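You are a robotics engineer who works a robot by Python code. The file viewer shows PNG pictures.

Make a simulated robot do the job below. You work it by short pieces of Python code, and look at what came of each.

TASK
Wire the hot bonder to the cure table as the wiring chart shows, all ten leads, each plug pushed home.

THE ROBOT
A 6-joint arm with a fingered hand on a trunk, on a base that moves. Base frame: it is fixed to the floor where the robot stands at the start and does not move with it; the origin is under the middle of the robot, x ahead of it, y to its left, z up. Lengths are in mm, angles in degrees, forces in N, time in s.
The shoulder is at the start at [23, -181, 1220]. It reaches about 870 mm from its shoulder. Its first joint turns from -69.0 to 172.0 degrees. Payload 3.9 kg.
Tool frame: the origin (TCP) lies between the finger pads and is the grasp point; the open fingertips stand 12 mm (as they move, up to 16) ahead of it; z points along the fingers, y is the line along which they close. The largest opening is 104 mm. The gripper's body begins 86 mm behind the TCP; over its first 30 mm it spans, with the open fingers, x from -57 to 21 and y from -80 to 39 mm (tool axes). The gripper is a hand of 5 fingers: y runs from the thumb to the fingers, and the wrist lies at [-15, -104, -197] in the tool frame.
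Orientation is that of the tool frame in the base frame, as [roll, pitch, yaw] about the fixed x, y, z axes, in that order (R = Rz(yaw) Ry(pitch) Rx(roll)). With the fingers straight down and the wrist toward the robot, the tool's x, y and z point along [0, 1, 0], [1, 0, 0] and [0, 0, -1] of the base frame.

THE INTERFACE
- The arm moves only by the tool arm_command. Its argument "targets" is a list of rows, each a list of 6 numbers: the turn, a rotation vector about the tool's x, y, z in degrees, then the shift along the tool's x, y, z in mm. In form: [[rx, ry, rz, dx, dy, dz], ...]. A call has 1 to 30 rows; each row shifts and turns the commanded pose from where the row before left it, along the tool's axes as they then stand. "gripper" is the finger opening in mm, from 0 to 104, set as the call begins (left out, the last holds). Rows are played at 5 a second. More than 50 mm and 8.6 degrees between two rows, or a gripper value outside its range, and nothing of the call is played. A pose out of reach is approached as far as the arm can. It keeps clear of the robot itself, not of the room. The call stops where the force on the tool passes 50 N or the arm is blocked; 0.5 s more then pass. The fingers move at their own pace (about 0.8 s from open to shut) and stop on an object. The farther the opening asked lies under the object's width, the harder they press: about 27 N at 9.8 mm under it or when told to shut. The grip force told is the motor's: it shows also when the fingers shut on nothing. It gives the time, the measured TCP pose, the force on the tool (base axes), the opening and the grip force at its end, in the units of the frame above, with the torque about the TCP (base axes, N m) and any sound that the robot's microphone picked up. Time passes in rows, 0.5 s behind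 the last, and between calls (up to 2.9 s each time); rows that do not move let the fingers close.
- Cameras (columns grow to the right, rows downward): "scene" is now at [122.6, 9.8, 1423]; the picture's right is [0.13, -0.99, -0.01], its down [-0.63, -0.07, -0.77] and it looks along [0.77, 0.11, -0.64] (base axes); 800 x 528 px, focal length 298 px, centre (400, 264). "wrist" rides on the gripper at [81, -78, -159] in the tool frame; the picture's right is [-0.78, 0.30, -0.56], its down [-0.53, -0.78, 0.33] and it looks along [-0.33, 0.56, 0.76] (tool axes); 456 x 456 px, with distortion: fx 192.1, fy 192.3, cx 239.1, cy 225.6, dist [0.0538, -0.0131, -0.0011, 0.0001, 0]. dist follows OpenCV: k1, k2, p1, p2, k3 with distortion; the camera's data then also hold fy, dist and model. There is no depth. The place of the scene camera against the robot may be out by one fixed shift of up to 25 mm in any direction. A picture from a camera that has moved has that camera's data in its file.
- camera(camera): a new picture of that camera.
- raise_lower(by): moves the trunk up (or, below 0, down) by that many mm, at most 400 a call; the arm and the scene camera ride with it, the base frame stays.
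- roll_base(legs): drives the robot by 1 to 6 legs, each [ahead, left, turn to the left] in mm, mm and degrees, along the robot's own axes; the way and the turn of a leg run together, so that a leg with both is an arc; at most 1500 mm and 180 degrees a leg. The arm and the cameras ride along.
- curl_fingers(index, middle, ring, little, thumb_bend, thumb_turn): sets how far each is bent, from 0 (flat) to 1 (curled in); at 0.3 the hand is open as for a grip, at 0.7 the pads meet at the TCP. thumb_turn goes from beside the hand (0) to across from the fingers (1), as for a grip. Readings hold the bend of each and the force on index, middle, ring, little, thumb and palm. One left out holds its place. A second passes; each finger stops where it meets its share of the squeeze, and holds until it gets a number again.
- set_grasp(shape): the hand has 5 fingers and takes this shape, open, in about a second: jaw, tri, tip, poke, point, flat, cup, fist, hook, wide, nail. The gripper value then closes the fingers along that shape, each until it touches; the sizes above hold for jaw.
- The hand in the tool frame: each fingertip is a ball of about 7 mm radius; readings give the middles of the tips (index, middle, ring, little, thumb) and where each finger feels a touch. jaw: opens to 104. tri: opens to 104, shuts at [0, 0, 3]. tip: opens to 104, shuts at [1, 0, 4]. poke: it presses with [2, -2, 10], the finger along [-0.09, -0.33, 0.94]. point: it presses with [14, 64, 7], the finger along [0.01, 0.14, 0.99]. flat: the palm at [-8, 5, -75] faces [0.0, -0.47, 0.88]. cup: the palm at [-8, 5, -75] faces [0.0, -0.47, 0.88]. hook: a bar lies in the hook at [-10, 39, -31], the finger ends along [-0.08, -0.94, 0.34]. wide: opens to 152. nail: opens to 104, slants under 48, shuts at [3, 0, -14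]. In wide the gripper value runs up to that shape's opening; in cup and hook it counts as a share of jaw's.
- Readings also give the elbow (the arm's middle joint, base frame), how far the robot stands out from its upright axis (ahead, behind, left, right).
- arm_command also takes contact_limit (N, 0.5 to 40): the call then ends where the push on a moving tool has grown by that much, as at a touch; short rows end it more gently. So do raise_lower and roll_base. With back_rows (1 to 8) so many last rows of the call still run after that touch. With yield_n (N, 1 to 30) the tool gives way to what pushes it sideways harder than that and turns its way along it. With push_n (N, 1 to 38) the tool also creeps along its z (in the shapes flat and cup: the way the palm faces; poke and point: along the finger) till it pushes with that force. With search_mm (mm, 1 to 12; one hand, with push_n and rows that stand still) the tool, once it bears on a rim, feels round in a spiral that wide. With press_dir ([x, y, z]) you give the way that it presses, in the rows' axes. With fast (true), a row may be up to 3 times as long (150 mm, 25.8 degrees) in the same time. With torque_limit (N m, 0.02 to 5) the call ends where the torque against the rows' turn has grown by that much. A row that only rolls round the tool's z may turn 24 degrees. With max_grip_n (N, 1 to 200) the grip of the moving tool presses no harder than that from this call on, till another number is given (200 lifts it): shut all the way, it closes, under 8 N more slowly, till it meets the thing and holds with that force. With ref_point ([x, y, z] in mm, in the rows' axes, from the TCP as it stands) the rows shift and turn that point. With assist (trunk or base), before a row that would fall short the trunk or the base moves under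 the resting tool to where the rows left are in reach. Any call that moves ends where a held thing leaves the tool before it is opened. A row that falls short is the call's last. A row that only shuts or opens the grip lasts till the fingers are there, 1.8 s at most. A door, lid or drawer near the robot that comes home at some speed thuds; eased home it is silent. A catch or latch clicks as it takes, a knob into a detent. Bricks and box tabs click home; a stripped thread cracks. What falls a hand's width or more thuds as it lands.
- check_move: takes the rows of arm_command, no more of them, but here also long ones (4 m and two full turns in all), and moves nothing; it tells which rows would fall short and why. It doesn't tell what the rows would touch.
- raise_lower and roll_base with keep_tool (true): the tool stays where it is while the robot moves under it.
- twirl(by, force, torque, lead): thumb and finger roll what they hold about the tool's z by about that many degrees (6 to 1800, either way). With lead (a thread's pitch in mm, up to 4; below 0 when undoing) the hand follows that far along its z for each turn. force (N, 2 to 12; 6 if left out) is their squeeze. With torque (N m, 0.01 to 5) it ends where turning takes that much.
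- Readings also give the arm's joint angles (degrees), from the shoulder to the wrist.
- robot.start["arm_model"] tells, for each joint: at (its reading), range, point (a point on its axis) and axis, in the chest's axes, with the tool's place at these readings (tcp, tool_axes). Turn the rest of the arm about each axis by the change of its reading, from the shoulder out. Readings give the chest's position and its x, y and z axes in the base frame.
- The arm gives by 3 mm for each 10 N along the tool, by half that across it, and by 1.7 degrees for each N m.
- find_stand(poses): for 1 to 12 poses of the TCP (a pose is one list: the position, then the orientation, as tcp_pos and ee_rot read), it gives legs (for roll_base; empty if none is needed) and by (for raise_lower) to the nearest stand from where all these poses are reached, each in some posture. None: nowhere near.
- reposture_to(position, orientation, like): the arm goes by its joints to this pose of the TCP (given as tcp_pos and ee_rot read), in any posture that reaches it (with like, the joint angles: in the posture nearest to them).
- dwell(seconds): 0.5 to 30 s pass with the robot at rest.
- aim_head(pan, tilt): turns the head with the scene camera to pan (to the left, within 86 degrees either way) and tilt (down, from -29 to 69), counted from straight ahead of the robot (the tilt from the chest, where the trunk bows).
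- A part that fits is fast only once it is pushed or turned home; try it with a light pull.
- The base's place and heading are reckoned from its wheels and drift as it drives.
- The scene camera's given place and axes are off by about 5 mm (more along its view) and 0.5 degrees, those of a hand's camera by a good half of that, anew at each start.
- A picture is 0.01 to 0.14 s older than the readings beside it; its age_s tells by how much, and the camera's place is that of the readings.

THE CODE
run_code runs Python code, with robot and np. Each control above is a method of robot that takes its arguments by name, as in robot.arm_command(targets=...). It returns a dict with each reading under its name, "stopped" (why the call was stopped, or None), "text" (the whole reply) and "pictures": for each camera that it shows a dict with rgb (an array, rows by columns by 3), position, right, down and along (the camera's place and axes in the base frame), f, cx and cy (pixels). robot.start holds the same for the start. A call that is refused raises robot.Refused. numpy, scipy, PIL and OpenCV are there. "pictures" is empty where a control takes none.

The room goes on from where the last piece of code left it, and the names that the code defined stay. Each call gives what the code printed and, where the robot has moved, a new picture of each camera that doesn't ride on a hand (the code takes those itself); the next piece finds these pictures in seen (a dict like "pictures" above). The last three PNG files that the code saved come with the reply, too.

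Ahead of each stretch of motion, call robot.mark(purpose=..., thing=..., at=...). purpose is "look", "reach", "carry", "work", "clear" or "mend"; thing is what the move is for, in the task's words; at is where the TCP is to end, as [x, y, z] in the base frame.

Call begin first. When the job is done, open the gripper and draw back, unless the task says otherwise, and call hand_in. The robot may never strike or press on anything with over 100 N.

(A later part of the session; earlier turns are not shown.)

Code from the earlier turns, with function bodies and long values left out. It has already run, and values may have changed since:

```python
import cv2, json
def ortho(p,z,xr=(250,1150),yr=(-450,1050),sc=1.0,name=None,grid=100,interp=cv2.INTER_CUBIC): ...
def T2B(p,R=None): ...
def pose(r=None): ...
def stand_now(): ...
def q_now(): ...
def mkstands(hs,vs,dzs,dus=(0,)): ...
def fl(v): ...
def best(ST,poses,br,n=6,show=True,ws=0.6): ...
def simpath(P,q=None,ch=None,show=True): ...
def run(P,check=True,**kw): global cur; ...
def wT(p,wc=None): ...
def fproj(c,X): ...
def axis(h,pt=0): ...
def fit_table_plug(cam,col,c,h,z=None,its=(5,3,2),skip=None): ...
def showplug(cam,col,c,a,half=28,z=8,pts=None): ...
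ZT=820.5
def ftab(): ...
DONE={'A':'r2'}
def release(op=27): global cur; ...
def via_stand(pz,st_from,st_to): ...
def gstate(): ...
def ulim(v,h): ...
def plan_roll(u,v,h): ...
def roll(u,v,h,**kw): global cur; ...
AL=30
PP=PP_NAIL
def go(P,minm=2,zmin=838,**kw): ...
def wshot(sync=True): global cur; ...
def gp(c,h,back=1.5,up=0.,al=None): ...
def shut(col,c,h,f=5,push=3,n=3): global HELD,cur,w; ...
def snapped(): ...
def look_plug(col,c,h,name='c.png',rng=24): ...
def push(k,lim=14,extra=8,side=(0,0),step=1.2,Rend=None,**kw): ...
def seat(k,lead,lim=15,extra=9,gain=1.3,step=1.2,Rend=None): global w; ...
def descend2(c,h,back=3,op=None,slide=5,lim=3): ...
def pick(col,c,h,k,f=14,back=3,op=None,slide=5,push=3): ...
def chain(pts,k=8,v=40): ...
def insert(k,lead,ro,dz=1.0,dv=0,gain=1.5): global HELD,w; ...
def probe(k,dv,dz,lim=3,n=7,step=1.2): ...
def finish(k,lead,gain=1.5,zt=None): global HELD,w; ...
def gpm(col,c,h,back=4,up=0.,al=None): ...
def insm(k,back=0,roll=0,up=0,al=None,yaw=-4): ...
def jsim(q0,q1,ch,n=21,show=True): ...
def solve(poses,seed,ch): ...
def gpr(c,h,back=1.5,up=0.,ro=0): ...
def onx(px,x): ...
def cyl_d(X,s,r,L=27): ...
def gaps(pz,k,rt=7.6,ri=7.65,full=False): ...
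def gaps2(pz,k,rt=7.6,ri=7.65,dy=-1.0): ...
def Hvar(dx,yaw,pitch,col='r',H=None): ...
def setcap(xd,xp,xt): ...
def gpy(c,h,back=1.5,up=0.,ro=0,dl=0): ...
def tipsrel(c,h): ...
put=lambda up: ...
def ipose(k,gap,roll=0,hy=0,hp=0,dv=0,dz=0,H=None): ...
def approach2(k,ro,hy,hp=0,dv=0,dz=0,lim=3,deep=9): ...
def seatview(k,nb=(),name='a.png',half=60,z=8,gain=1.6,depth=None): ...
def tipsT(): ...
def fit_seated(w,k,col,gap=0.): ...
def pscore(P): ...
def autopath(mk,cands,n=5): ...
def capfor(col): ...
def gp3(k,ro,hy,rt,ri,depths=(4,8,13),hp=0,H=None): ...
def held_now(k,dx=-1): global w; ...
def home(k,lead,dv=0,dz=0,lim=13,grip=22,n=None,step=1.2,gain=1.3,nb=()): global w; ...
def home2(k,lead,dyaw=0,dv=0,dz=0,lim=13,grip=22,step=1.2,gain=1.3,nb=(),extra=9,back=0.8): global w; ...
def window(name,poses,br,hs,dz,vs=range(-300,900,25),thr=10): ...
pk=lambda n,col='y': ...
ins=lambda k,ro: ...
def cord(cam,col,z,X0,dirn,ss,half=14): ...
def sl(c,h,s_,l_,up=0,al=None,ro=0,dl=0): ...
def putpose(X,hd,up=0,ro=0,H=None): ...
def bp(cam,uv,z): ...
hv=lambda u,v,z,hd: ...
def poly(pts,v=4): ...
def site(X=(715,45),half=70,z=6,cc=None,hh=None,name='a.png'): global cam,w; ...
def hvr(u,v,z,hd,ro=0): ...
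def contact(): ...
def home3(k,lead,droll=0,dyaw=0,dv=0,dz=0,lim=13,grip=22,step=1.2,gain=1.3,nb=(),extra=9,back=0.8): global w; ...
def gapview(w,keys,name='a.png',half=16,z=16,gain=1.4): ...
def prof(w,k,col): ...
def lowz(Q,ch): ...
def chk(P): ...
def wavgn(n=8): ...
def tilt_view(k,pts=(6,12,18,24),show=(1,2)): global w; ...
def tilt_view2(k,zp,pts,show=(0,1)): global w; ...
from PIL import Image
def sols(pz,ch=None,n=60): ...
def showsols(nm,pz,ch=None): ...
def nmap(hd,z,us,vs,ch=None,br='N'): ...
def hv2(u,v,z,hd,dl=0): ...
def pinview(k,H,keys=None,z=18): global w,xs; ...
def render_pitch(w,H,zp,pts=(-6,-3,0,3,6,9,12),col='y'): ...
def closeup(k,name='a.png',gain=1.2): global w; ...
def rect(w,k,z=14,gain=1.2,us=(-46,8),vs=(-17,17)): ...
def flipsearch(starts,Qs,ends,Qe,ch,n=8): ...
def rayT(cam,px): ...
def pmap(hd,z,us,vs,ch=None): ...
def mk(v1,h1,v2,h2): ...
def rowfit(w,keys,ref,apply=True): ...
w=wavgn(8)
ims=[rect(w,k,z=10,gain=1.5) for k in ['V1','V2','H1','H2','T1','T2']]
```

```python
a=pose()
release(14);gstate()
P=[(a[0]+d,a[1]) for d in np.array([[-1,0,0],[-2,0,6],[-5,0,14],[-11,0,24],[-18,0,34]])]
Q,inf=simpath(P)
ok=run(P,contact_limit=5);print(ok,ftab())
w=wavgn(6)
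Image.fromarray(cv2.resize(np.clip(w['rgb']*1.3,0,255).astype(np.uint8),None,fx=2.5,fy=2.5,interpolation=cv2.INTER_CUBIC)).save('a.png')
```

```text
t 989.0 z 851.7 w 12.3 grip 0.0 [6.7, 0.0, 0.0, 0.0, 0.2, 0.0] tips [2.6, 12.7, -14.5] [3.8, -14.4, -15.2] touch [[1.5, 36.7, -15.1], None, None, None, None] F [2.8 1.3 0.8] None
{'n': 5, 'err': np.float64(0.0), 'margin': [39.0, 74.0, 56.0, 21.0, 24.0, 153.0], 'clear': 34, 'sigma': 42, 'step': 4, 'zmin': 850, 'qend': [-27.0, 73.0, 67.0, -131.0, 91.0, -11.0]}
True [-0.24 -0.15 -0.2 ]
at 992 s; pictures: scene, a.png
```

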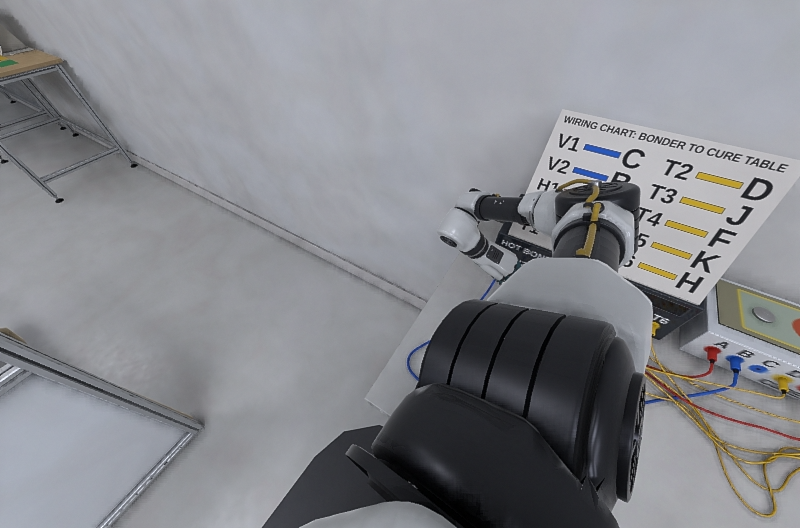

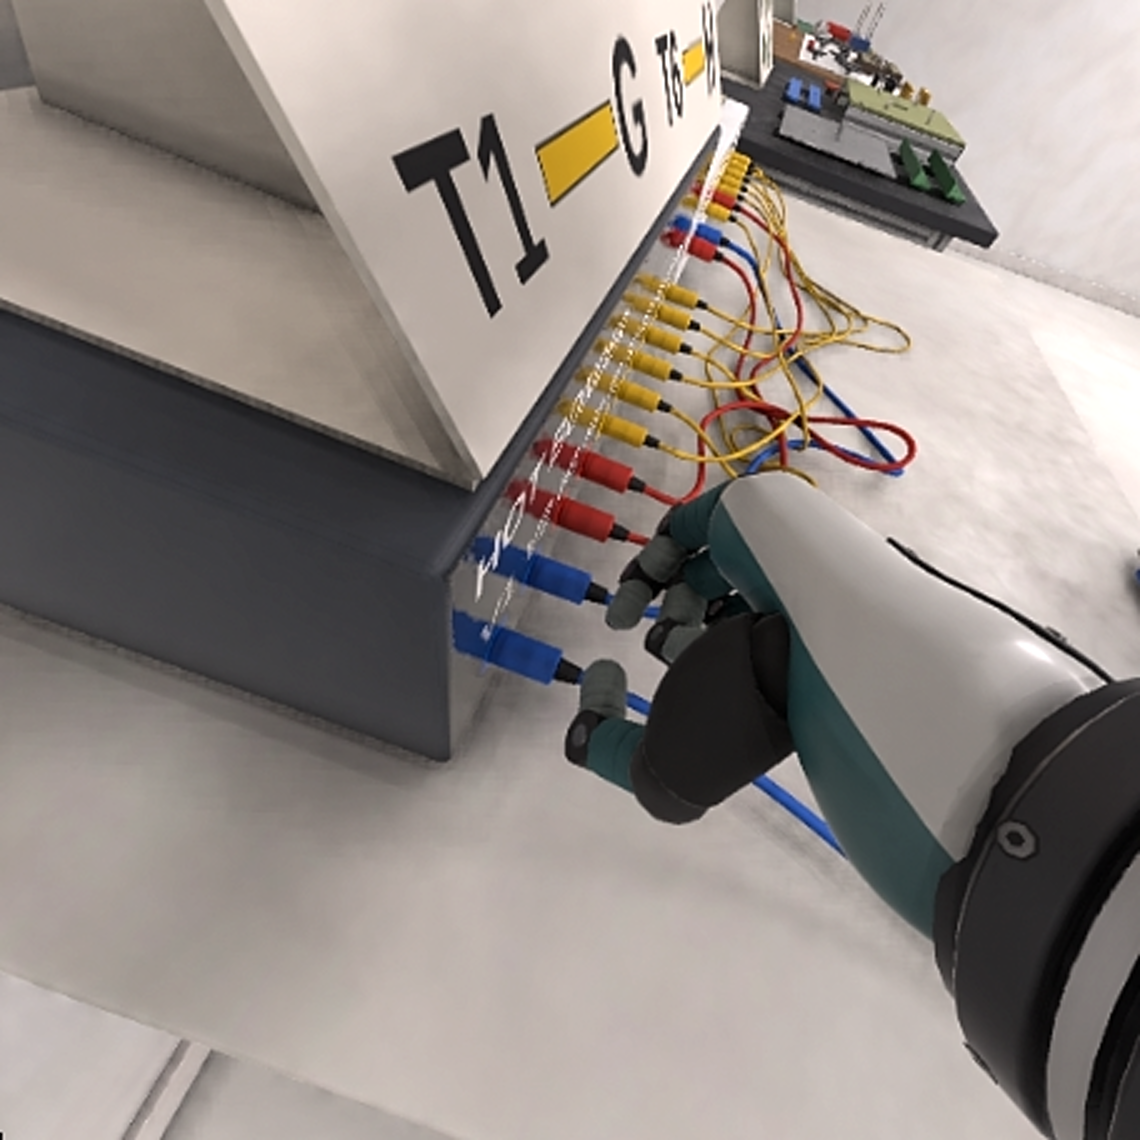

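```python
ims=[rect(w,k,z=10,gain=1.5) for k in ['V1','V2','H1']]
Image.fromarray(np.hstack(ims)).save('b.png')
cam=wT(w)
ortho(cam,ZT+7,xr=(330,900),yr=(-100,720),sc=1.6,name='a.png',grid=50)
print(fproj(cam,np.array([[410,325,ZT+7.6]])))
```

```text
[[460.96 239.12]]
at 992 s; pictures: b.png, a.png
```

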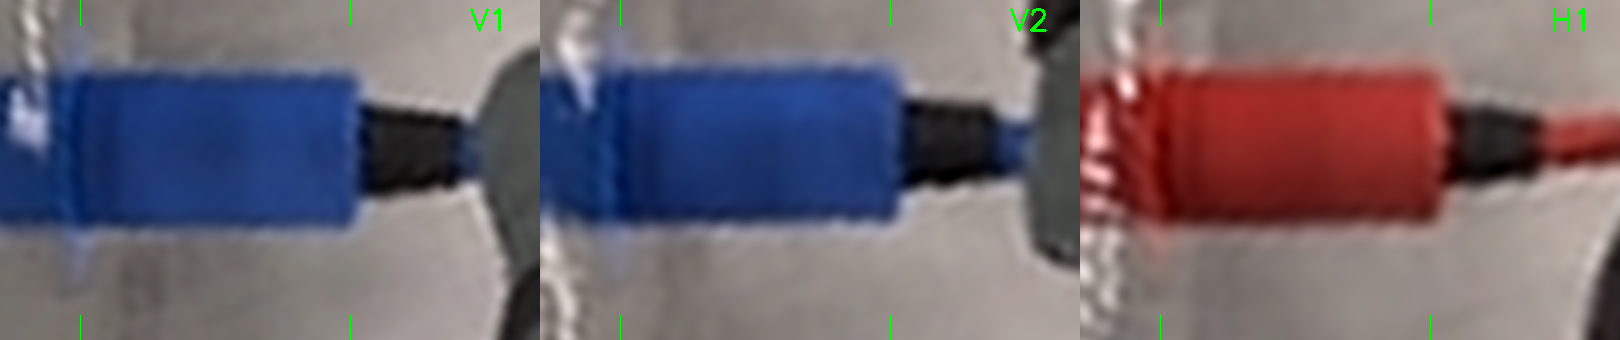

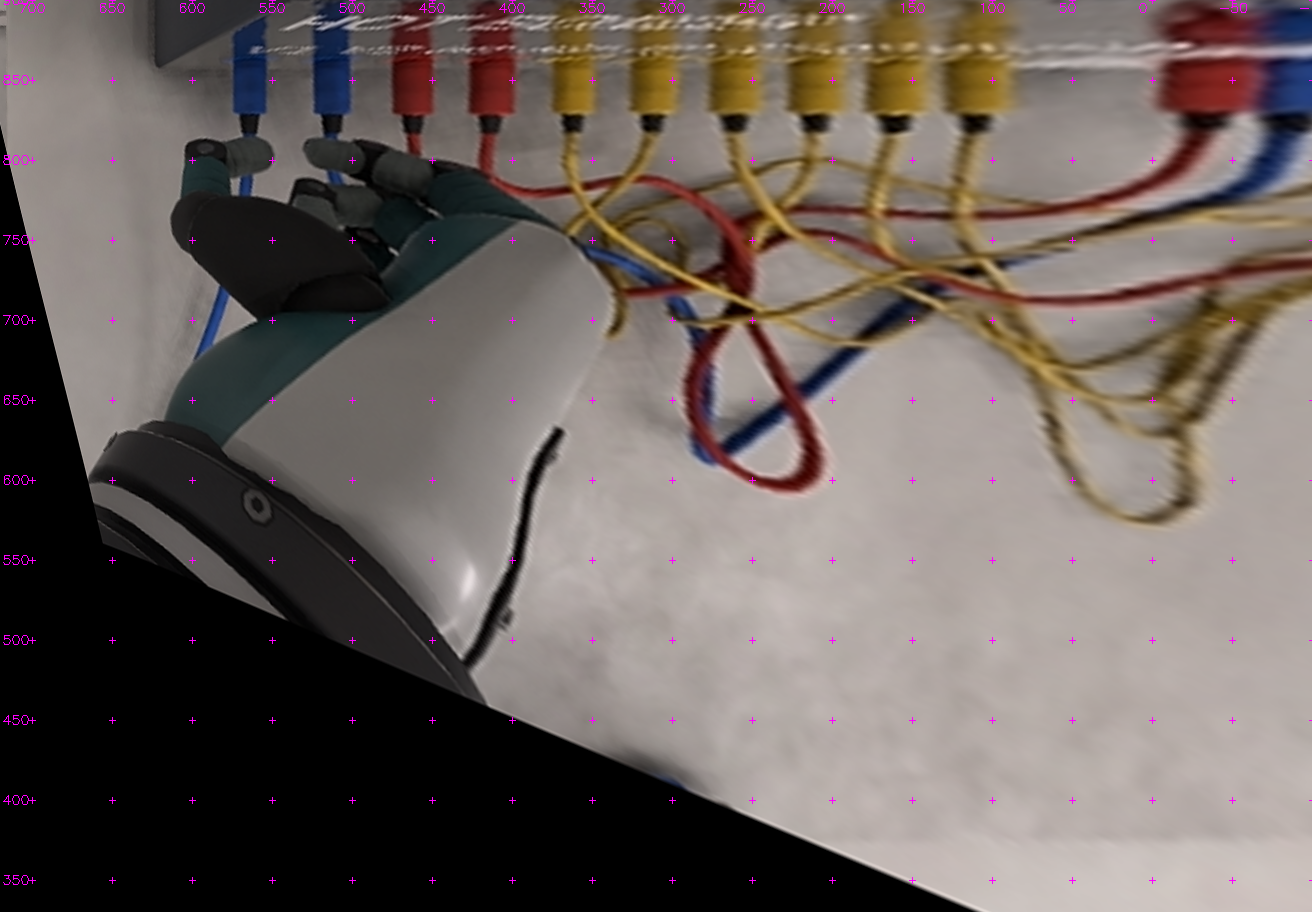

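```python
c0=np.array([410,312,0.]);h0=-100
poses=[gp(c0,h0,10),gp(c0,h0,17,up=14),hv(425,335,55,h0),gp(c0,h0-15,10),gp(c0,h0+15,10),gp(c0+[0,25,0],h0,10),gp(c0+[0,-25,0],h0,10)]
window('bL2',poses,'P-',[60,65,70,75,80,85],119)
pc=[ipose('C',g,r,2,3) for g in (20,-31) for r in (0,4)]
window('C',pc,'P-',[45,50,55,60,65,70,75],119)
r_=best(mkstands([70,75,80,85],range(150,500,25),[119]),poses,'P-',n=6)
r2_=best(mkstands([50,55,60,65,70],range(0,450,25),[119]),pc,'P-',n=6)
```

```text
bL2 P- 119 h60:450..500 h65:400..450 h70:350..425 h75:325..400 h80:250..350 h85:200..325
C P- 119 h45:425..425 h50:325..425 h55:250..350 h60:175..250 h65:100..175 h70:50..125 h75:-25..75
[171.0, 275.0, 85.0, 119.0] m [31, 31, 28, 23, 20, 30, 26] cl [44, 58, 92, 44, 44, 44, 44] sg [81, 76, 62, 76, 86, 84, 78] [[-35, 41, 97, -100, 81, 95], [-35, 43, 99, -99, 81, 97], [-38, 51, 104, -92, 78, 100], [-43, 45, 97, -90, 66, 99], [-29, 36, 98, -111, 95, 88], [-30, 39, 95, -102, 85, 96], [-40, 43, 99, -99, 77, 93]]
[159.0, 325.0, 80.0, 119.0] m [27, 27, 24, 20, 20, 30, 22] cl [44, 58, 92, 44, 44, 44, 44] sg [77, 73, 56, 73, 82, 81, 74] [[-39, 43, 98, -100, 81, 90], [-39, 46, 100, -98, 81, 92], [-42, 54, 105, -91, 77, 95], [-46, 48, 97, -89, 67, 94], [-33, 38, 100, -112, 95, 84], [-34, 41, 97, -102, 85, 92], [-44, 46, 99, -98, 77, 88]]
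[140.0, 400.0, 70.0, 119.0] m [26, 25, 22, 19, 18, 26, 20] cl [44, 58, 92, 44, 44, 44, 44] sg [73, 68, 52, 68, 78, 77, 69] [[-40, 47, 97, -102, 84, 82], [-41, 49, 99, -100, 84, 84], [-44, 58, 104, -92, 80, 87], [-47, 51, 95, -89, 71, 85], [-36, 42, 100, -114, 97, 76], [-35, 44, 96, -104, 89, 84], [-46, 50, 97, -99, 80, 80]]
[171.0, 300.0, 85.0, 119.0] m [26, 25, 22, 18, 23, 31, 21] cl [44, 58, 92, 44, 44, 44, 44] sg [78, 73, 56, 74, 82, 81, 75] [[-40, 43, 99, -99, 77, 93], [-41, 45, 101, -97, 77, 95], [-44, 54, 106, -89, 72, 98], [-48, 47, 99, -87, 63, 96], [-34, 38, 100, -110, 92, 88], [-35, 41, 97, -100, 81, 95], [-45, 45, 100, -97, 73, 91]]
[149.0, 350.0, 75.0, 119.0] m [29, 29, 26, 22, 17, 26, 23] cl [44, 58, 92, 44, 44, 44, 44] sg [77, 73, 57, 72, 82, 81, 73] [[-37, 44, 97, -102, 85, 87], [-37, 46, 99, -100, 85, 89], [-40, 54, 104, -93, 82, 92], [-44, 48, 96, -90, 71, 91], [-32, 38, 99, -114, 98, 80], [-32, 41, 96, -104, 89, 88], [-43, 46, 98, -100, 80, 85]]
[159.0, 300.0, 80.0, 119.0] m [30, 30, 30, 25, 17, 26, 27] cl [44, 58, 92, 44, 44, 44, 44] sg [81, 77, 63, 76, 85, 84, 77] [[-34, 41, 97, -102, 85, 92], [-34, 43, 99, -101, 85, 94], [-36, 50, 103, -94, 83, 97], [-41, 46, 96, -91, 71, 96], [-28, 36, 98, -114, 98, 85], [-29, 39, 95, -104, 89, 93], [-39, 43, 98, -100, 81, 90]]
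[140.0, 100.0, 70.0, 119.0] m [27, 25, 23, 29] cl [84, 86, 38, 39] sg [48, 41, 55, 50] [[-36, 73, 81, -137, 79, -9], [-41, 77, 82, -131, 72, -5], [-26, 69, 69, -141, 78, -21], [-31, 72, 70, -135, 72, -18]]
[127.0, 225.0, 60.0, 119.0] m [26, 22, 20, 27] cl [84, 86, 38, 39] sg [47, 39, 57, 54] [[-38, 76, 76, -138, 69, -18], [-44, 79, 76, -132, 61, -15], [-24, 69, 63, -144, 69, -32], [-28, 72, 63, -137, 64, -31]]
[120.0, 400.0, 50.0, 119.0] m [28, 25, 20, 20] cl [84, 86, 38, 39] sg [51, 47, 51, 48] [[-37, 74, 58, -136, 50, -37], [-41, 76, 57, -129, 45, -39], [-14, 67, 42, -144, 51, -56], [-16, 68, 40, -136, 48, -59]]
[133.0, 150.0, 65.0, 119.0] m [24, 26, 20, 26] cl [84, 86, 38, 39] sg [50, 43, 57, 54] [[-34, 73, 79, -140, 77, -14], [-40, 77, 80, -134, 69, -11], [-23, 68, 67, -144, 76, -27], [-27, 71, 68, -138, 70, -25]]
[123.0, 300.0, 55.0, 119.0] m [26, 22, 19, 26] cl [84, 86, 38, 39] sg [48, 41, 58, 55] [[-39, 76, 70, -138, 61, -25], [-44, 79, 70, -132, 54, -23], [-21, 69, 56, -145, 62, -41], [-24, 70, 56, -138, 58, -41]]
[140.0, 75.0, 70.0, 119.0] m [22, 28, 18, 24] cl [84, 86, 38, 39] sg [55, 49, 59, 56] [[-28, 69, 81, -142, 85, -12], [-33, 73, 82, -136, 78, -9], [-19, 66, 69, -146, 83, -23], [-24, 69, 70, -140, 77, -21]]
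at 992 s; pictures: none, as the robot has not moved
```

```python
st0=stand_now();st1=(ulim(300,80)-2,300,80,119)
tgt=via_stand(hv(420,335,55,-100),st0,st1);print((tgt[0]+tgt[1]@PP).round())
a=pose();print((a[0]+a[1]@PP).round())
def mk(u1,v1,hd1,u2,v2,hd2):
    return chain([a,hv(u1,v1,60,hd1),hv(u2,v2,56,hd2),tgt],k=6,v=42)
cands=[(u1,v1,hd1,u2,v2,hd2) for u1 in (740,) for v1 in (560,580) for hd1 in (-5,-15) for u2 in (560,600) for v2 in (520,550) for hd2 in (-45,-60)]
P=autopath(mk,cands)
print(chk(P))
print(plan_roll(*st1[:3]))
```

```text
[391. 581. 875.]
[813. 582. 900.]
(740, 560, -15, 560, 520, -45) 14 [24.0, 73.0, 41.0, 37.0, 21.0, 75.0] sg 40 cl 71 err 0.0 step 12
(740, 560, -15, 560, 520, -60) 14 [20.0, 73.0, 41.0, 37.0, 20.0, 75.0] sg 35 cl 70 err 0.0 step 11
(740, 560, -15, 560, 550, -60) 14 [29.0, 73.0, 41.0, 37.0, 16.0, 75.0] sg 41 cl 70 err 0.0 step 11
(740, 560, -15, 600, 520, -45) 14 [23.0, 73.0, 41.0, 37.0, 22.0, 75.0] sg 37 cl 70 err 0.0 step 11
(740, 560, -15, 600, 550, -45) 14 [29.0, 73.0, 41.0, 37.0, 16.0, 75.0] sg 41 cl 70 err 0.0 step 11
(True, 'every row is in reach\nfingertips at the last pose, as now bent (base frame): [[237.0, 655.0, 872.0], [251.0, 682.0, 897.0], [251.0, 701.0, 897.0], [250.0, 714.0')
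([[-212.051, -48.495, -6.636]], np.float64(-1.99992669246339))
at 992 s; pictures: scene
```

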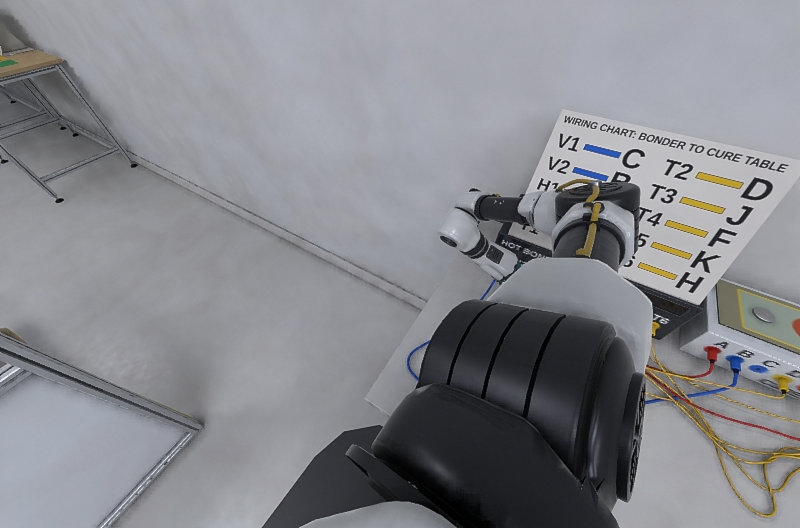

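```python
P=chain([a,hv(740,560,72,-15),hv(560,528,60,-45),tgt],k=6,v=42)
robot.mark(purpose='reach',thing='free plug of the blue V1 lead',at=fl(T2B(gp(c0,h0,10)[0])))
ok=go(P,minm=8,gripper=21);print(ok,ftab())
if ok:
    ok=roll(*st1[:3])
    w=wavgn(4);cam=wT(w)
    Image.fromarray(cv2.resize(np.clip(w['rgb']*1.2,0,255).astype(np.uint8),None,fx=2.5,fy=2.5,interpolation=cv2.INTER_CUBIC)).save('a.png')
    ortho(cam,ZT+7,xr=(330,900),yr=(-100,720),sc=1.6,name='b.png',grid=50)
```

```text
{'n': 14, 'err': np.float64(0.0), 'margin': [25.0, 70.0, 41.0, 39.0, 20.0, 75.0], 'clear': 71, 'sigma': 33, 'step': 13, 'zmin': 861, 'qend': [-37.0, 51.0, 103.0, -93.0, 82.0, 97.0]}
True [ 0.22 -0.78  0.4 ]
legs [[-212.051, -48.495, -6.636]] excess -2.0 clear 90
stand [158. 300.  80. 118.]
at 998 s; pictures: scene, a.png, b.png
```

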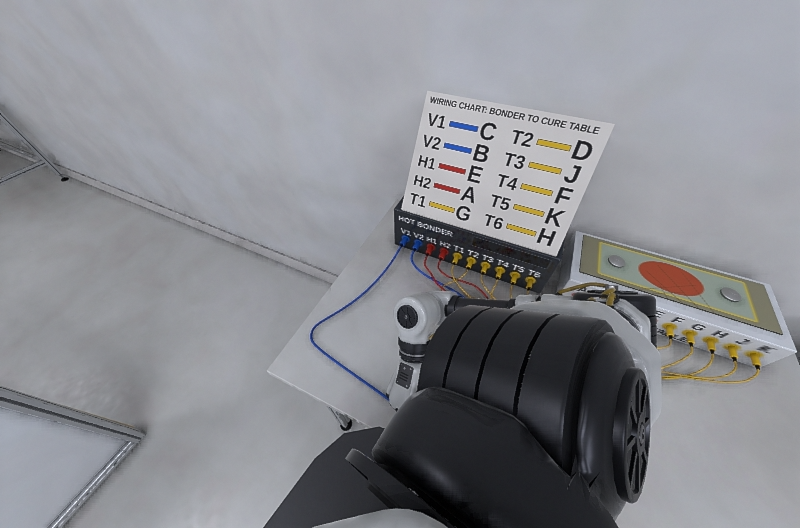

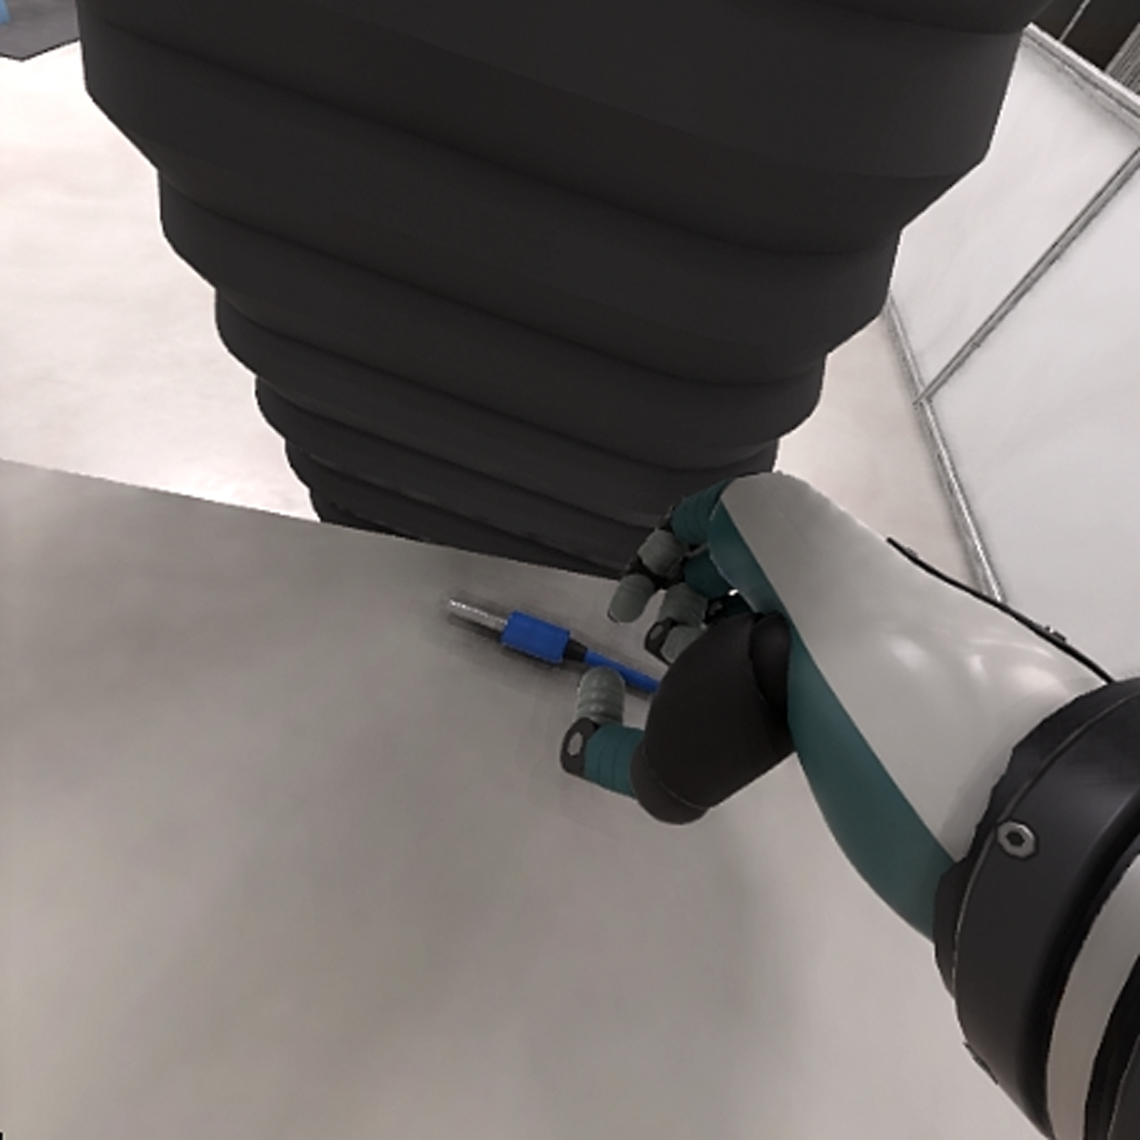

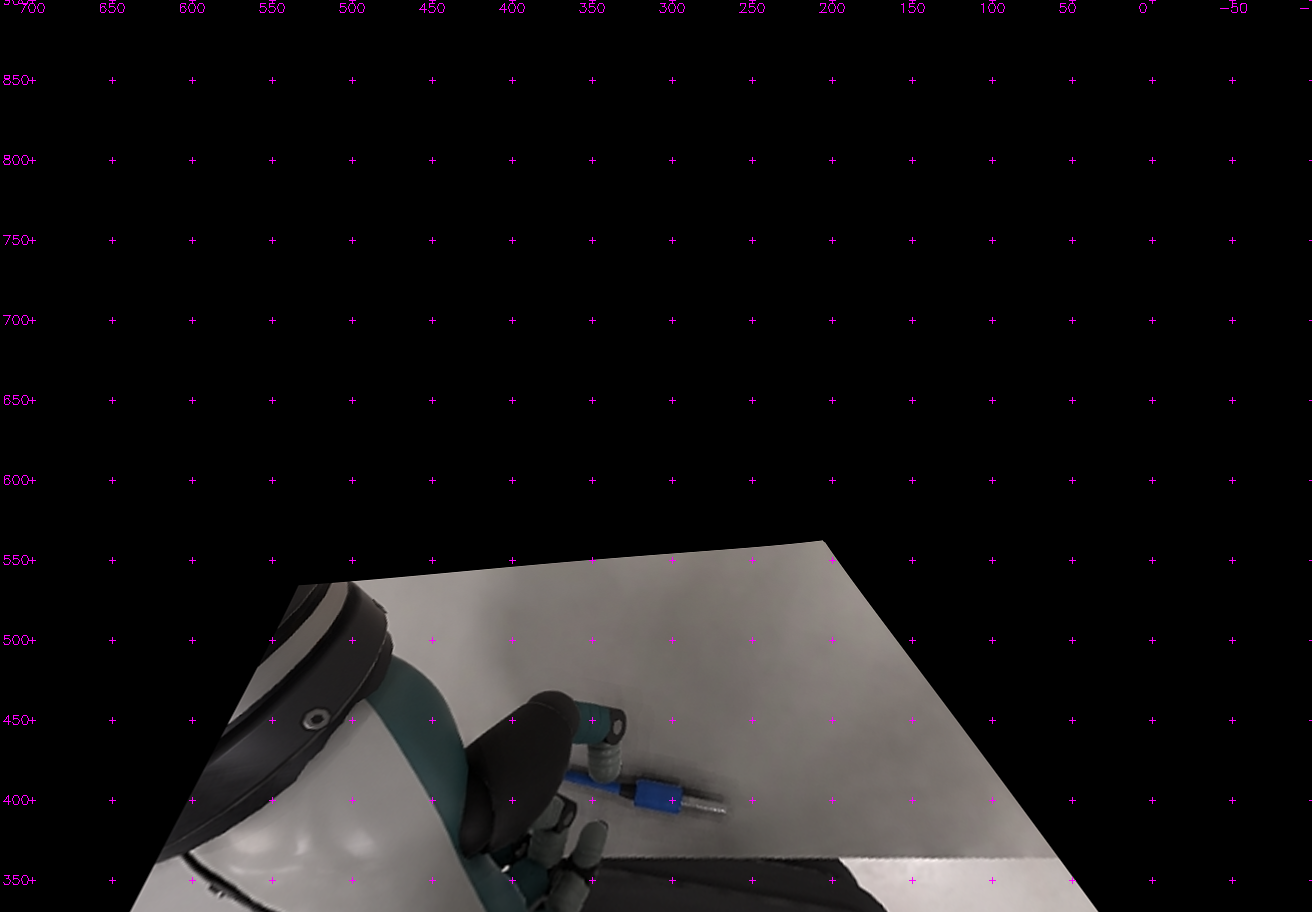

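```python
c,h=look_plug('b',np.array([402,309,0.]),-101)
print(c,h)
sc=seen['scene'];print(sc.keys())
ortho(wT(sc) if 'wT' in globals() else sc,ZT+5,xr=(330,900),yr=(-100,760),sc=1.5,name='a.png',grid=50);
```

```text
plug [402.8 309.2 828.1] -101.1 res 0.22 frac 1.0 moved [0.8 0.2]
[402.77 309.16 828.1 ] -101.09741916554123
dict_keys(['position', 'right', 'down', 'along', 'f', 'cx', 'cy', 'age_s', 'rgb'])
at 998 s; pictures: c.png, a.png
```

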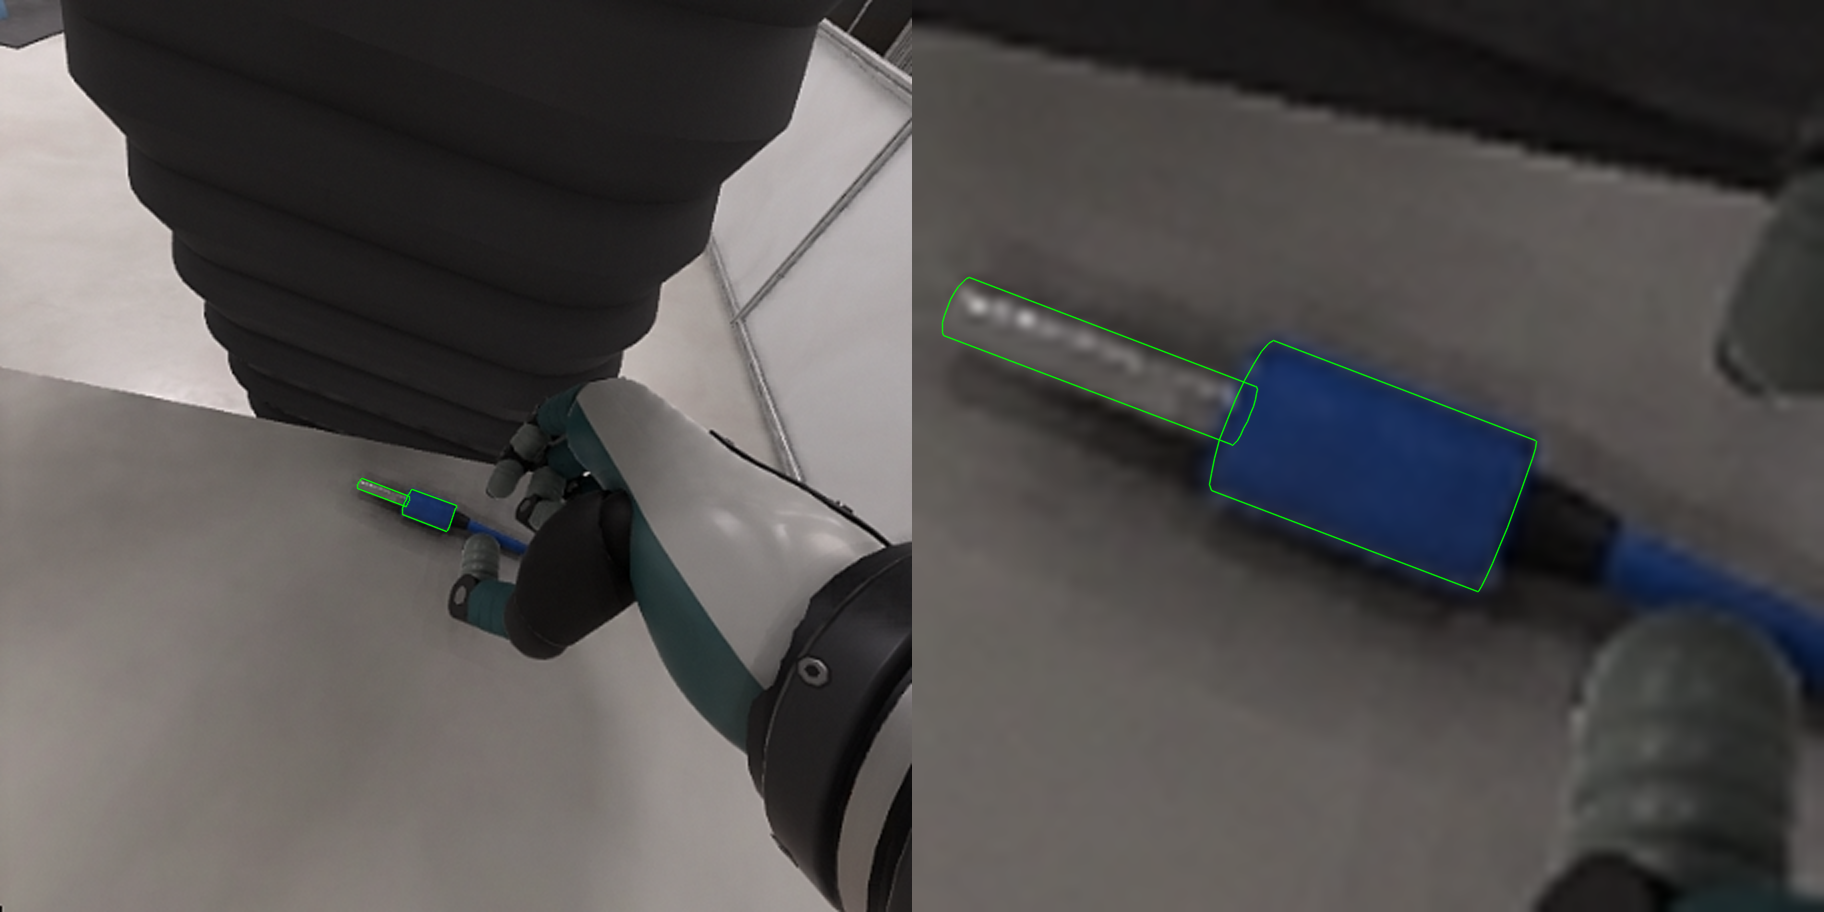

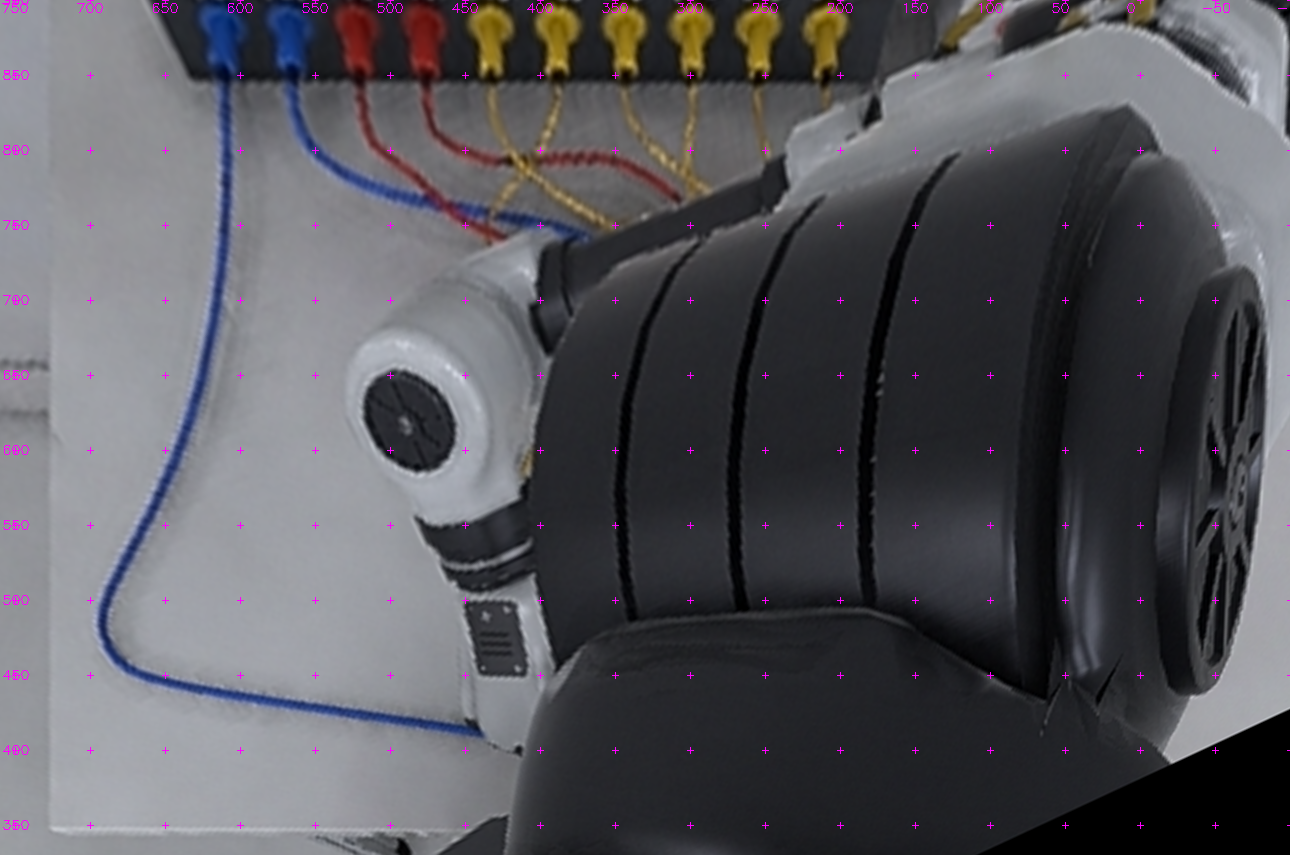

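```python
robot.mark(purpose='reach',thing='free plug of the blue V1 lead',at=fl(T2B(gp(c,h,10)[0])))
e=descend2(c,h,back=10,op=21)
tipsrel(c,h)
w=wshot();cam=wT(w)
c2,h2,e_,fr=fit_table_plug(cam,'b',c,h,its=(3,2,1.5));print(c2,h2,e_,fr);tipsrel(c2,h2)
Image.fromarray(showplug(cam,'b',c2,axis(h2),48,10)).save('a.png')
```

```text
STOP stopped in row 9: the force on the tool changed by as much as was asked; the commanded pose now lies on the row's line, as far along as the tool got
down: err (array([ 0.4, -1. ,  1. ]), array([ 0.2, -0.2,  0.1])) tips z [827.3 828.5] [None, [-8.0, 1.6, -23.5], None, None, [-2.6, -21.4, -7.2]] [-1.   0.1  1.9]
tips z [6.8 8. ] l [-16.5  19.5] s [-9.3 -9.6]
[402.9  308.52 828.1 ] -103.08907923969446 0.26523149816168257 1.0
tips z [6.9 8.1] l [-17.   18.9] s [-7.9 -9.4]
at 1001 s; pictures: scene, a.png
```

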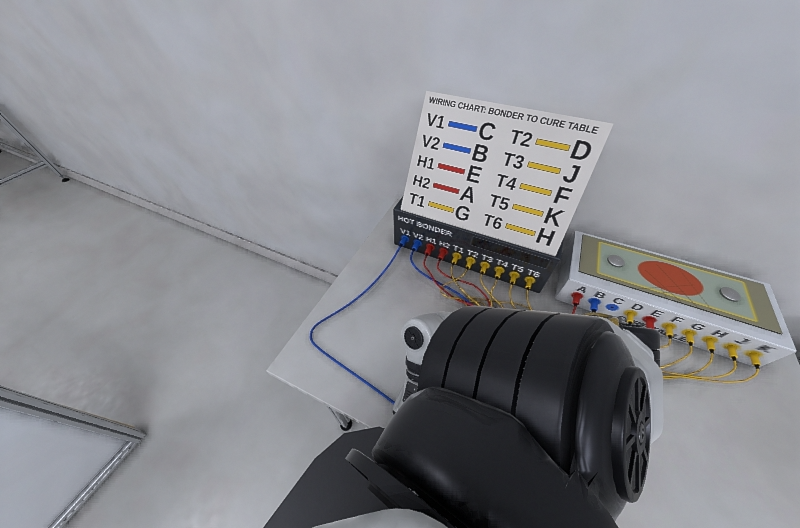

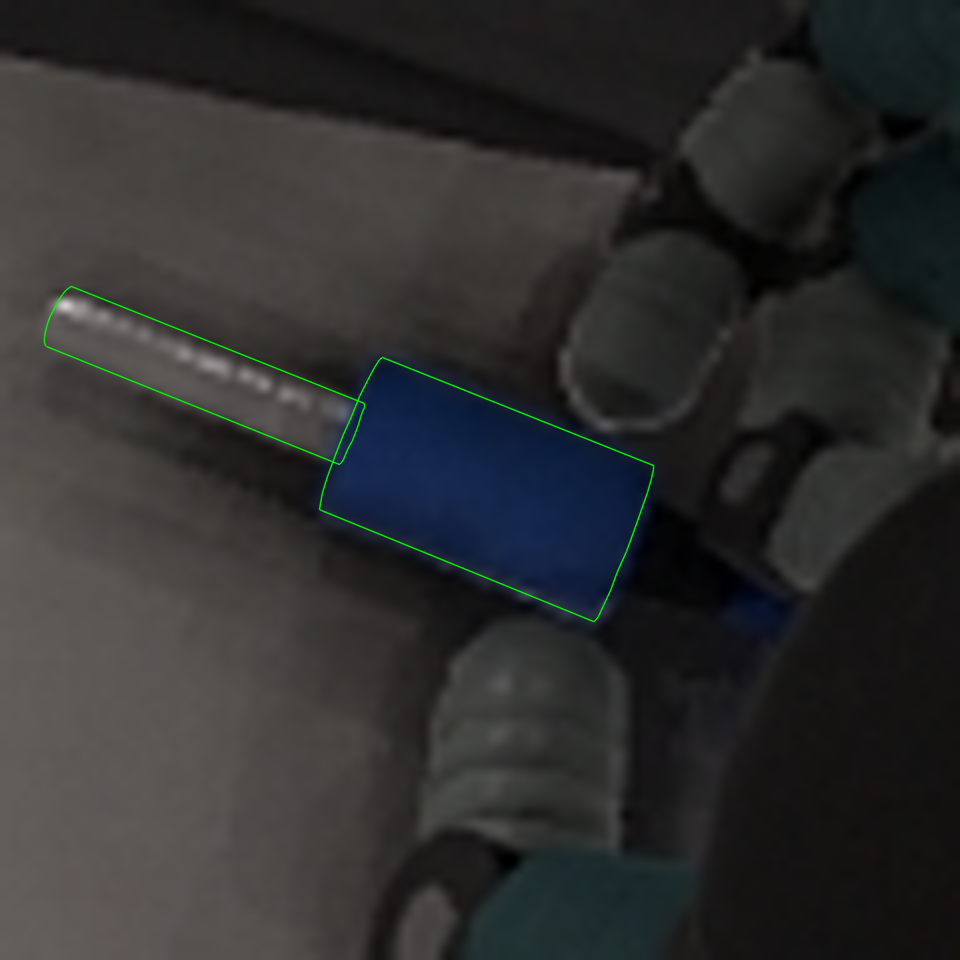

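```python
shut('b',c2,h2)
print(ftab())
```

```text
t 1002.3 z 813.9 w 11.6 grip 3.9 [5.4, 0.0, 0.0, 0.0, 5.5, 0.1] tips [3.3, 11.7, -14.2] [3.2, -14.9, -14.6] touch [[2.2, 9.9, -13.1], None, None, None, [0.6, -10.9, -11.8]] F [0.5 0.1 2.3] None
expected [ 5.3 -0.1 14.2 -2.1  0.2]
held [ 4.4  0.2 14.2 -0.7  0.2] 0.22 | pitch free [ 4.4  0.2 14.2 -0.5  0.6] 0.19 | contacts mid [-4.2  0.5 11.8]
[0.52 0.08 2.34]
at 1002 s; pictures: scene, b.png
```

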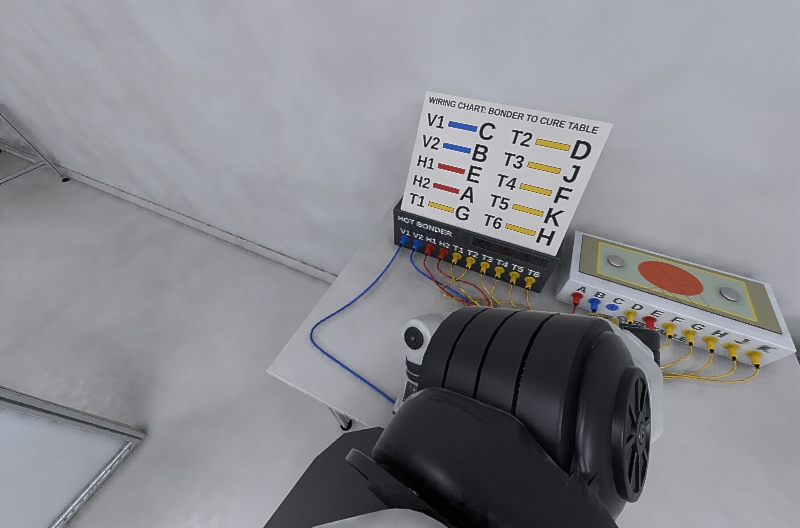

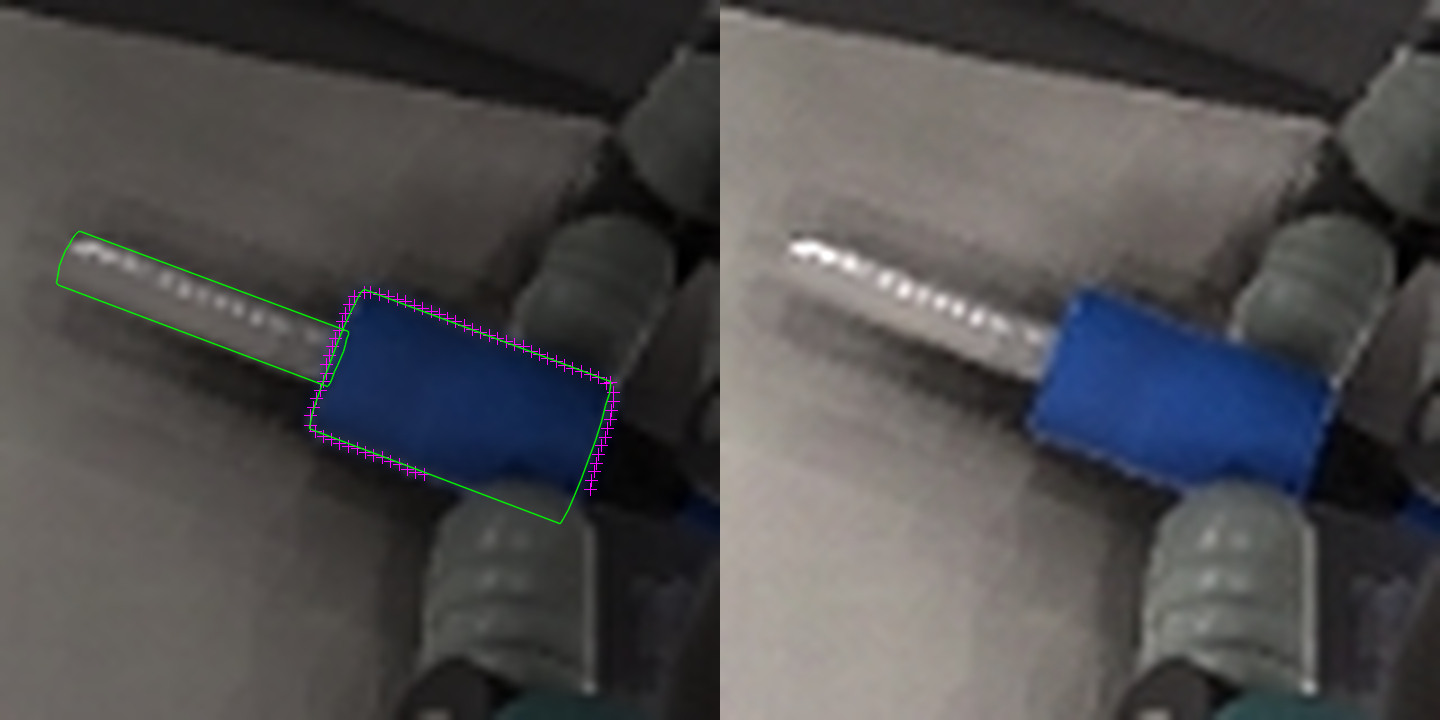

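```python
st0=stand_now();a=pose()
pc=[ipose('C',g,r,2,hp_,0,dz_) for g,r,hp_,dz_ in ((20,2,3,20),(5,2,3,20),(5,0,3,0),(5,4,3,0),(-32,0,4,0),(-32,4,2,0))]
pre=[hv(u_,v_,62,hd_) for u_,v_,hd_ in ((620,50,-5),(700,15,0))]
r2_=best(mkstands([55,60,65,70],range(50,400,25),[118]),pc+pre,'P-',n=8)
for hd_ in (-80,-55,-30,-5,15):
    print('hd',hd_);print('     '+''.join(f'{v:4d}' for v in range(400,150,-25)))
    print('\n'.join(pmap(hd_,60,range(700,399,-50),range(400,150,-25))))
```

```text
[127.0, 200.0, 60.0, 118.0] m [24, 29, 21, 27, 18, 22, 15, 20] cl [94, 80, 72, 73, 37, 39, 99, 99] sg [31, 37, 54, 49, 59, 57, 50, 35] [[-42, 83, 80, -131, 67, -13], [-37, 80, 76, -133, 69, -18], [-29, 71, 74, -143, 74, -24], [-33, 75, 74, -137, 68, -21], [-18, 67, 64, -146, 74, -35], [-23, 69, 65, -142, 68, -31], [-38, 67, 110, -148, 100, 9], [-46, 81, 98, -139, 80, 5]]
[123.0, 250.0, 55.0, 118.0] m [29, 27, 18, 24, 14, 18, 16, 19] cl [94, 80, 72, 73, 37, 39, 99, 99] sg [39, 44, 58, 54, 62, 61, 46, 33] [[-37, 80, 77, -135, 67, -22], [-32, 77, 73, -137, 68, -27], [-24, 69, 71, -146, 72, -31], [-28, 72, 70, -140, 66, -29], [-13, 65, 60, -150, 71, -42], [-17, 67, 61, -146, 66, -39], [-41, 71, 109, -148, 93, 7], [-47, 82, 95, -141, 75, 2]]
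[123.0, 225.0, 55.0, 118.0] m [24, 22, 14, 20, 10, 14, 12, 19] cl [94, 80, 72, 73, 37, 39, 99, 99] sg [47, 51, 62, 59, 65, 64, 52, 44] [[-29, 75, 78, -140, 73, -24], [-25, 73, 75, -142, 73, -28], [-19, 67, 72, -150, 76, -32], [-23, 69, 72, -144, 71, -30], [-9, 63, 61, -154, 75, -42], [-12, 65, 62, -150, 70, -39], [-34, 65, 109, -152, 100, 2], [-38, 76, 96, -145, 83, -4]]
[133.0, 150.0, 65.0, 118.0] m [20, 24, 24, 29, 21, 25, 10, 22] cl [94, 80, 72, 73, 37, 39, 99, 99] sg [24, 31, 51, 44, 56, 53, 53, 38] [[-46, 85, 82, -127, 68, -6], [-42, 82, 79, -129, 70, -11], [-32, 72, 76, -140, 77, -17], [-37, 76, 77, -134, 70, -14], [-23, 69, 67, -143, 76, -28], [-27, 71, 68, -139, 70, -23], [-34, 63, 110, -149, 105, 10], [-44, 78, 99, -139, 85, 8]]
[127.0, 175.0, 60.0, 118.0] m [27, 25, 17, 23, 13, 18, 9, 20] cl [94, 80, 72, 73, 37, 39, 99, 99] sg [42, 46, 59, 55, 62, 61, 55, 45] [[-33, 77, 81, -137, 75, -17], [-29, 75, 77, -139, 75, -21], [-23, 68, 75, -147, 79, -26], [-27, 71, 75, -141, 73, -23], [-13, 65, 65, -151, 78, -36], [-17, 67, 66, -146, 73, -32], [-31, 61, 110, -153, 106, 3], [-37, 74, 98, -144, 87, 0]]
[123.0, 200.0, 55.0, 118.0] m [19, 17, 10, 16, 6, 11, 7, 14] cl [94, 80, 72, 73, 37, 39, 99, 99] sg [54, 57, 66, 63, 68, 68, 57, 52] [[-23, 71, 79, -145, 79, -27], [-19, 69, 76, -147, 78, -30], [-14, 63, 73, -154, 80, -34], [-18, 66, 73, -148, 75, -32], [-5, 60, 62, -158, 78, -43], [-8, 62, 64, -153, 74, -39], [-28, 59, 109, -157, 106, -3], [-31, 70, 97, -150, 89, -9]]
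[140.0, 100.0, 70.0, 118.0] m [17, 21, 27, 27, 25, 29, 4, 25] cl [94, 80, 72, 73, 37, 39, 99, 99] sg [20, 27, 48, 41, 53, 50, 56, 41] [[-49, 86, 84, -124, 70, -1], [-45, 84, 81, -126, 71, -5], [-33, 73, 78, -137, 79, -12], [-39, 77, 79, -131, 72, -8], [-26, 70, 69, -139, 78, -22], [-31, 73, 71, -135, 72, -17], [-31, 58, 110, -149, 111, 11], [-41, 75, 100, -138, 90, 10]]
[127.0, 150.0, 60.0, 118.0] m [22, 20, 12, 18, 9, 14, 4, 15] cl [94, 80, 72, 73, 37, 39, 99, 99] sg [51, 54, 64, 60, 66, 65, 59, 53] [[-25, 72, 81, -142, 81, -20], [-22, 70, 78, -144, 81, -24], [-17, 64, 75, -152, 83, -28], [-21, 67, 75, -146, 78, -25], [-8, 62, 65, -155, 81, -37], [-12, 64, 67, -150, 77, -33], [-26, 56, 110, -158, 111, -1], [-30, 68, 98, -149, 94, -5]]
hd -80
      400 375 350 325 300 275 250 225 200 175
 700    .   1   3   7  11  15  16  10   2  -7
 650    0   3   7  12  17  17   6   .   .   .
 600    2   6  11  16  23  12  -6   .   .   .
 550    3   8  13  19  24  13  -4   .   .   .
 500    3   8  13  18  25  20  10   .   .   .
 450    2   6  10  16  22  22  15   8   0   .
 400    .   3   7  11  16  22  19  13   6   0
hd -55
      400 375 350 325 300 275 250 225 200 175
 700    .   .   1   5  10  15  16   5   .   .
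 650    .   .   1   6  11  18  11  -8   .   .
 600    .   .   0   5  12  19  13  -3   .   .
 550    .   .   .   3   9  16  20  10  -5   .
 500    .   .   .   0   5  11  18  16   9   1
 450    .   .   .   .   .   4  10  16  14   7
 400    .   .   .   .   .   .   2   7  12  11
hd -30
      400 375 350 325 300 275 250 225 200 175
 700    .   .   2   6  12  19  11  -9   .   .
 650    .   .   .   3   9  16  14   0   .   .
 600    .   .   .   .   5  11  19  13   2   .
 550    .   .   .   .   .   4  10  17  11   3
 500    .   .   .   .   .   .   1   7  13   9
 450    .   .   .   .   .   .   .   .   2   7
 400    .   .   .   .   .   .   .   .   .   .
hd -5
      400 375 350 325 300 275 250 225 200 175
 700    .   3   7  13  19  15   1   .   .   .
 650    .   .   1   6  12  18  14   5   .   .
 600    .   .   .   .   3   9  15  11   5   .
 550    .   .   .   .   .   .   4   9  10   4
 500    .   .   .   .   .   .   .   .   3   7
 450    .   .   .   .   .   .   .   .   .   .
 400    .   .   .   .   .   .   .   .   .   .
hd 15
      400 375 350 325 300 275 250 225 200 175
 700    6  11  15  19  17   7   .   .   .   .
 650    1   4   8  12  16  14   7   .   .   .
 600    .   .   .   3   7   9  10   6   0   .
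 550    .   .   .   .   .   .   .   .   .   .
 500    .   .   .   .   .   .   .   .   .   .
 450    .   .   .   .   .   .   .   .   .   .
 400    .   .   .   .   .   .   .   .   .   .
at 1002 s; pictures: none, as the robot has not moved
```

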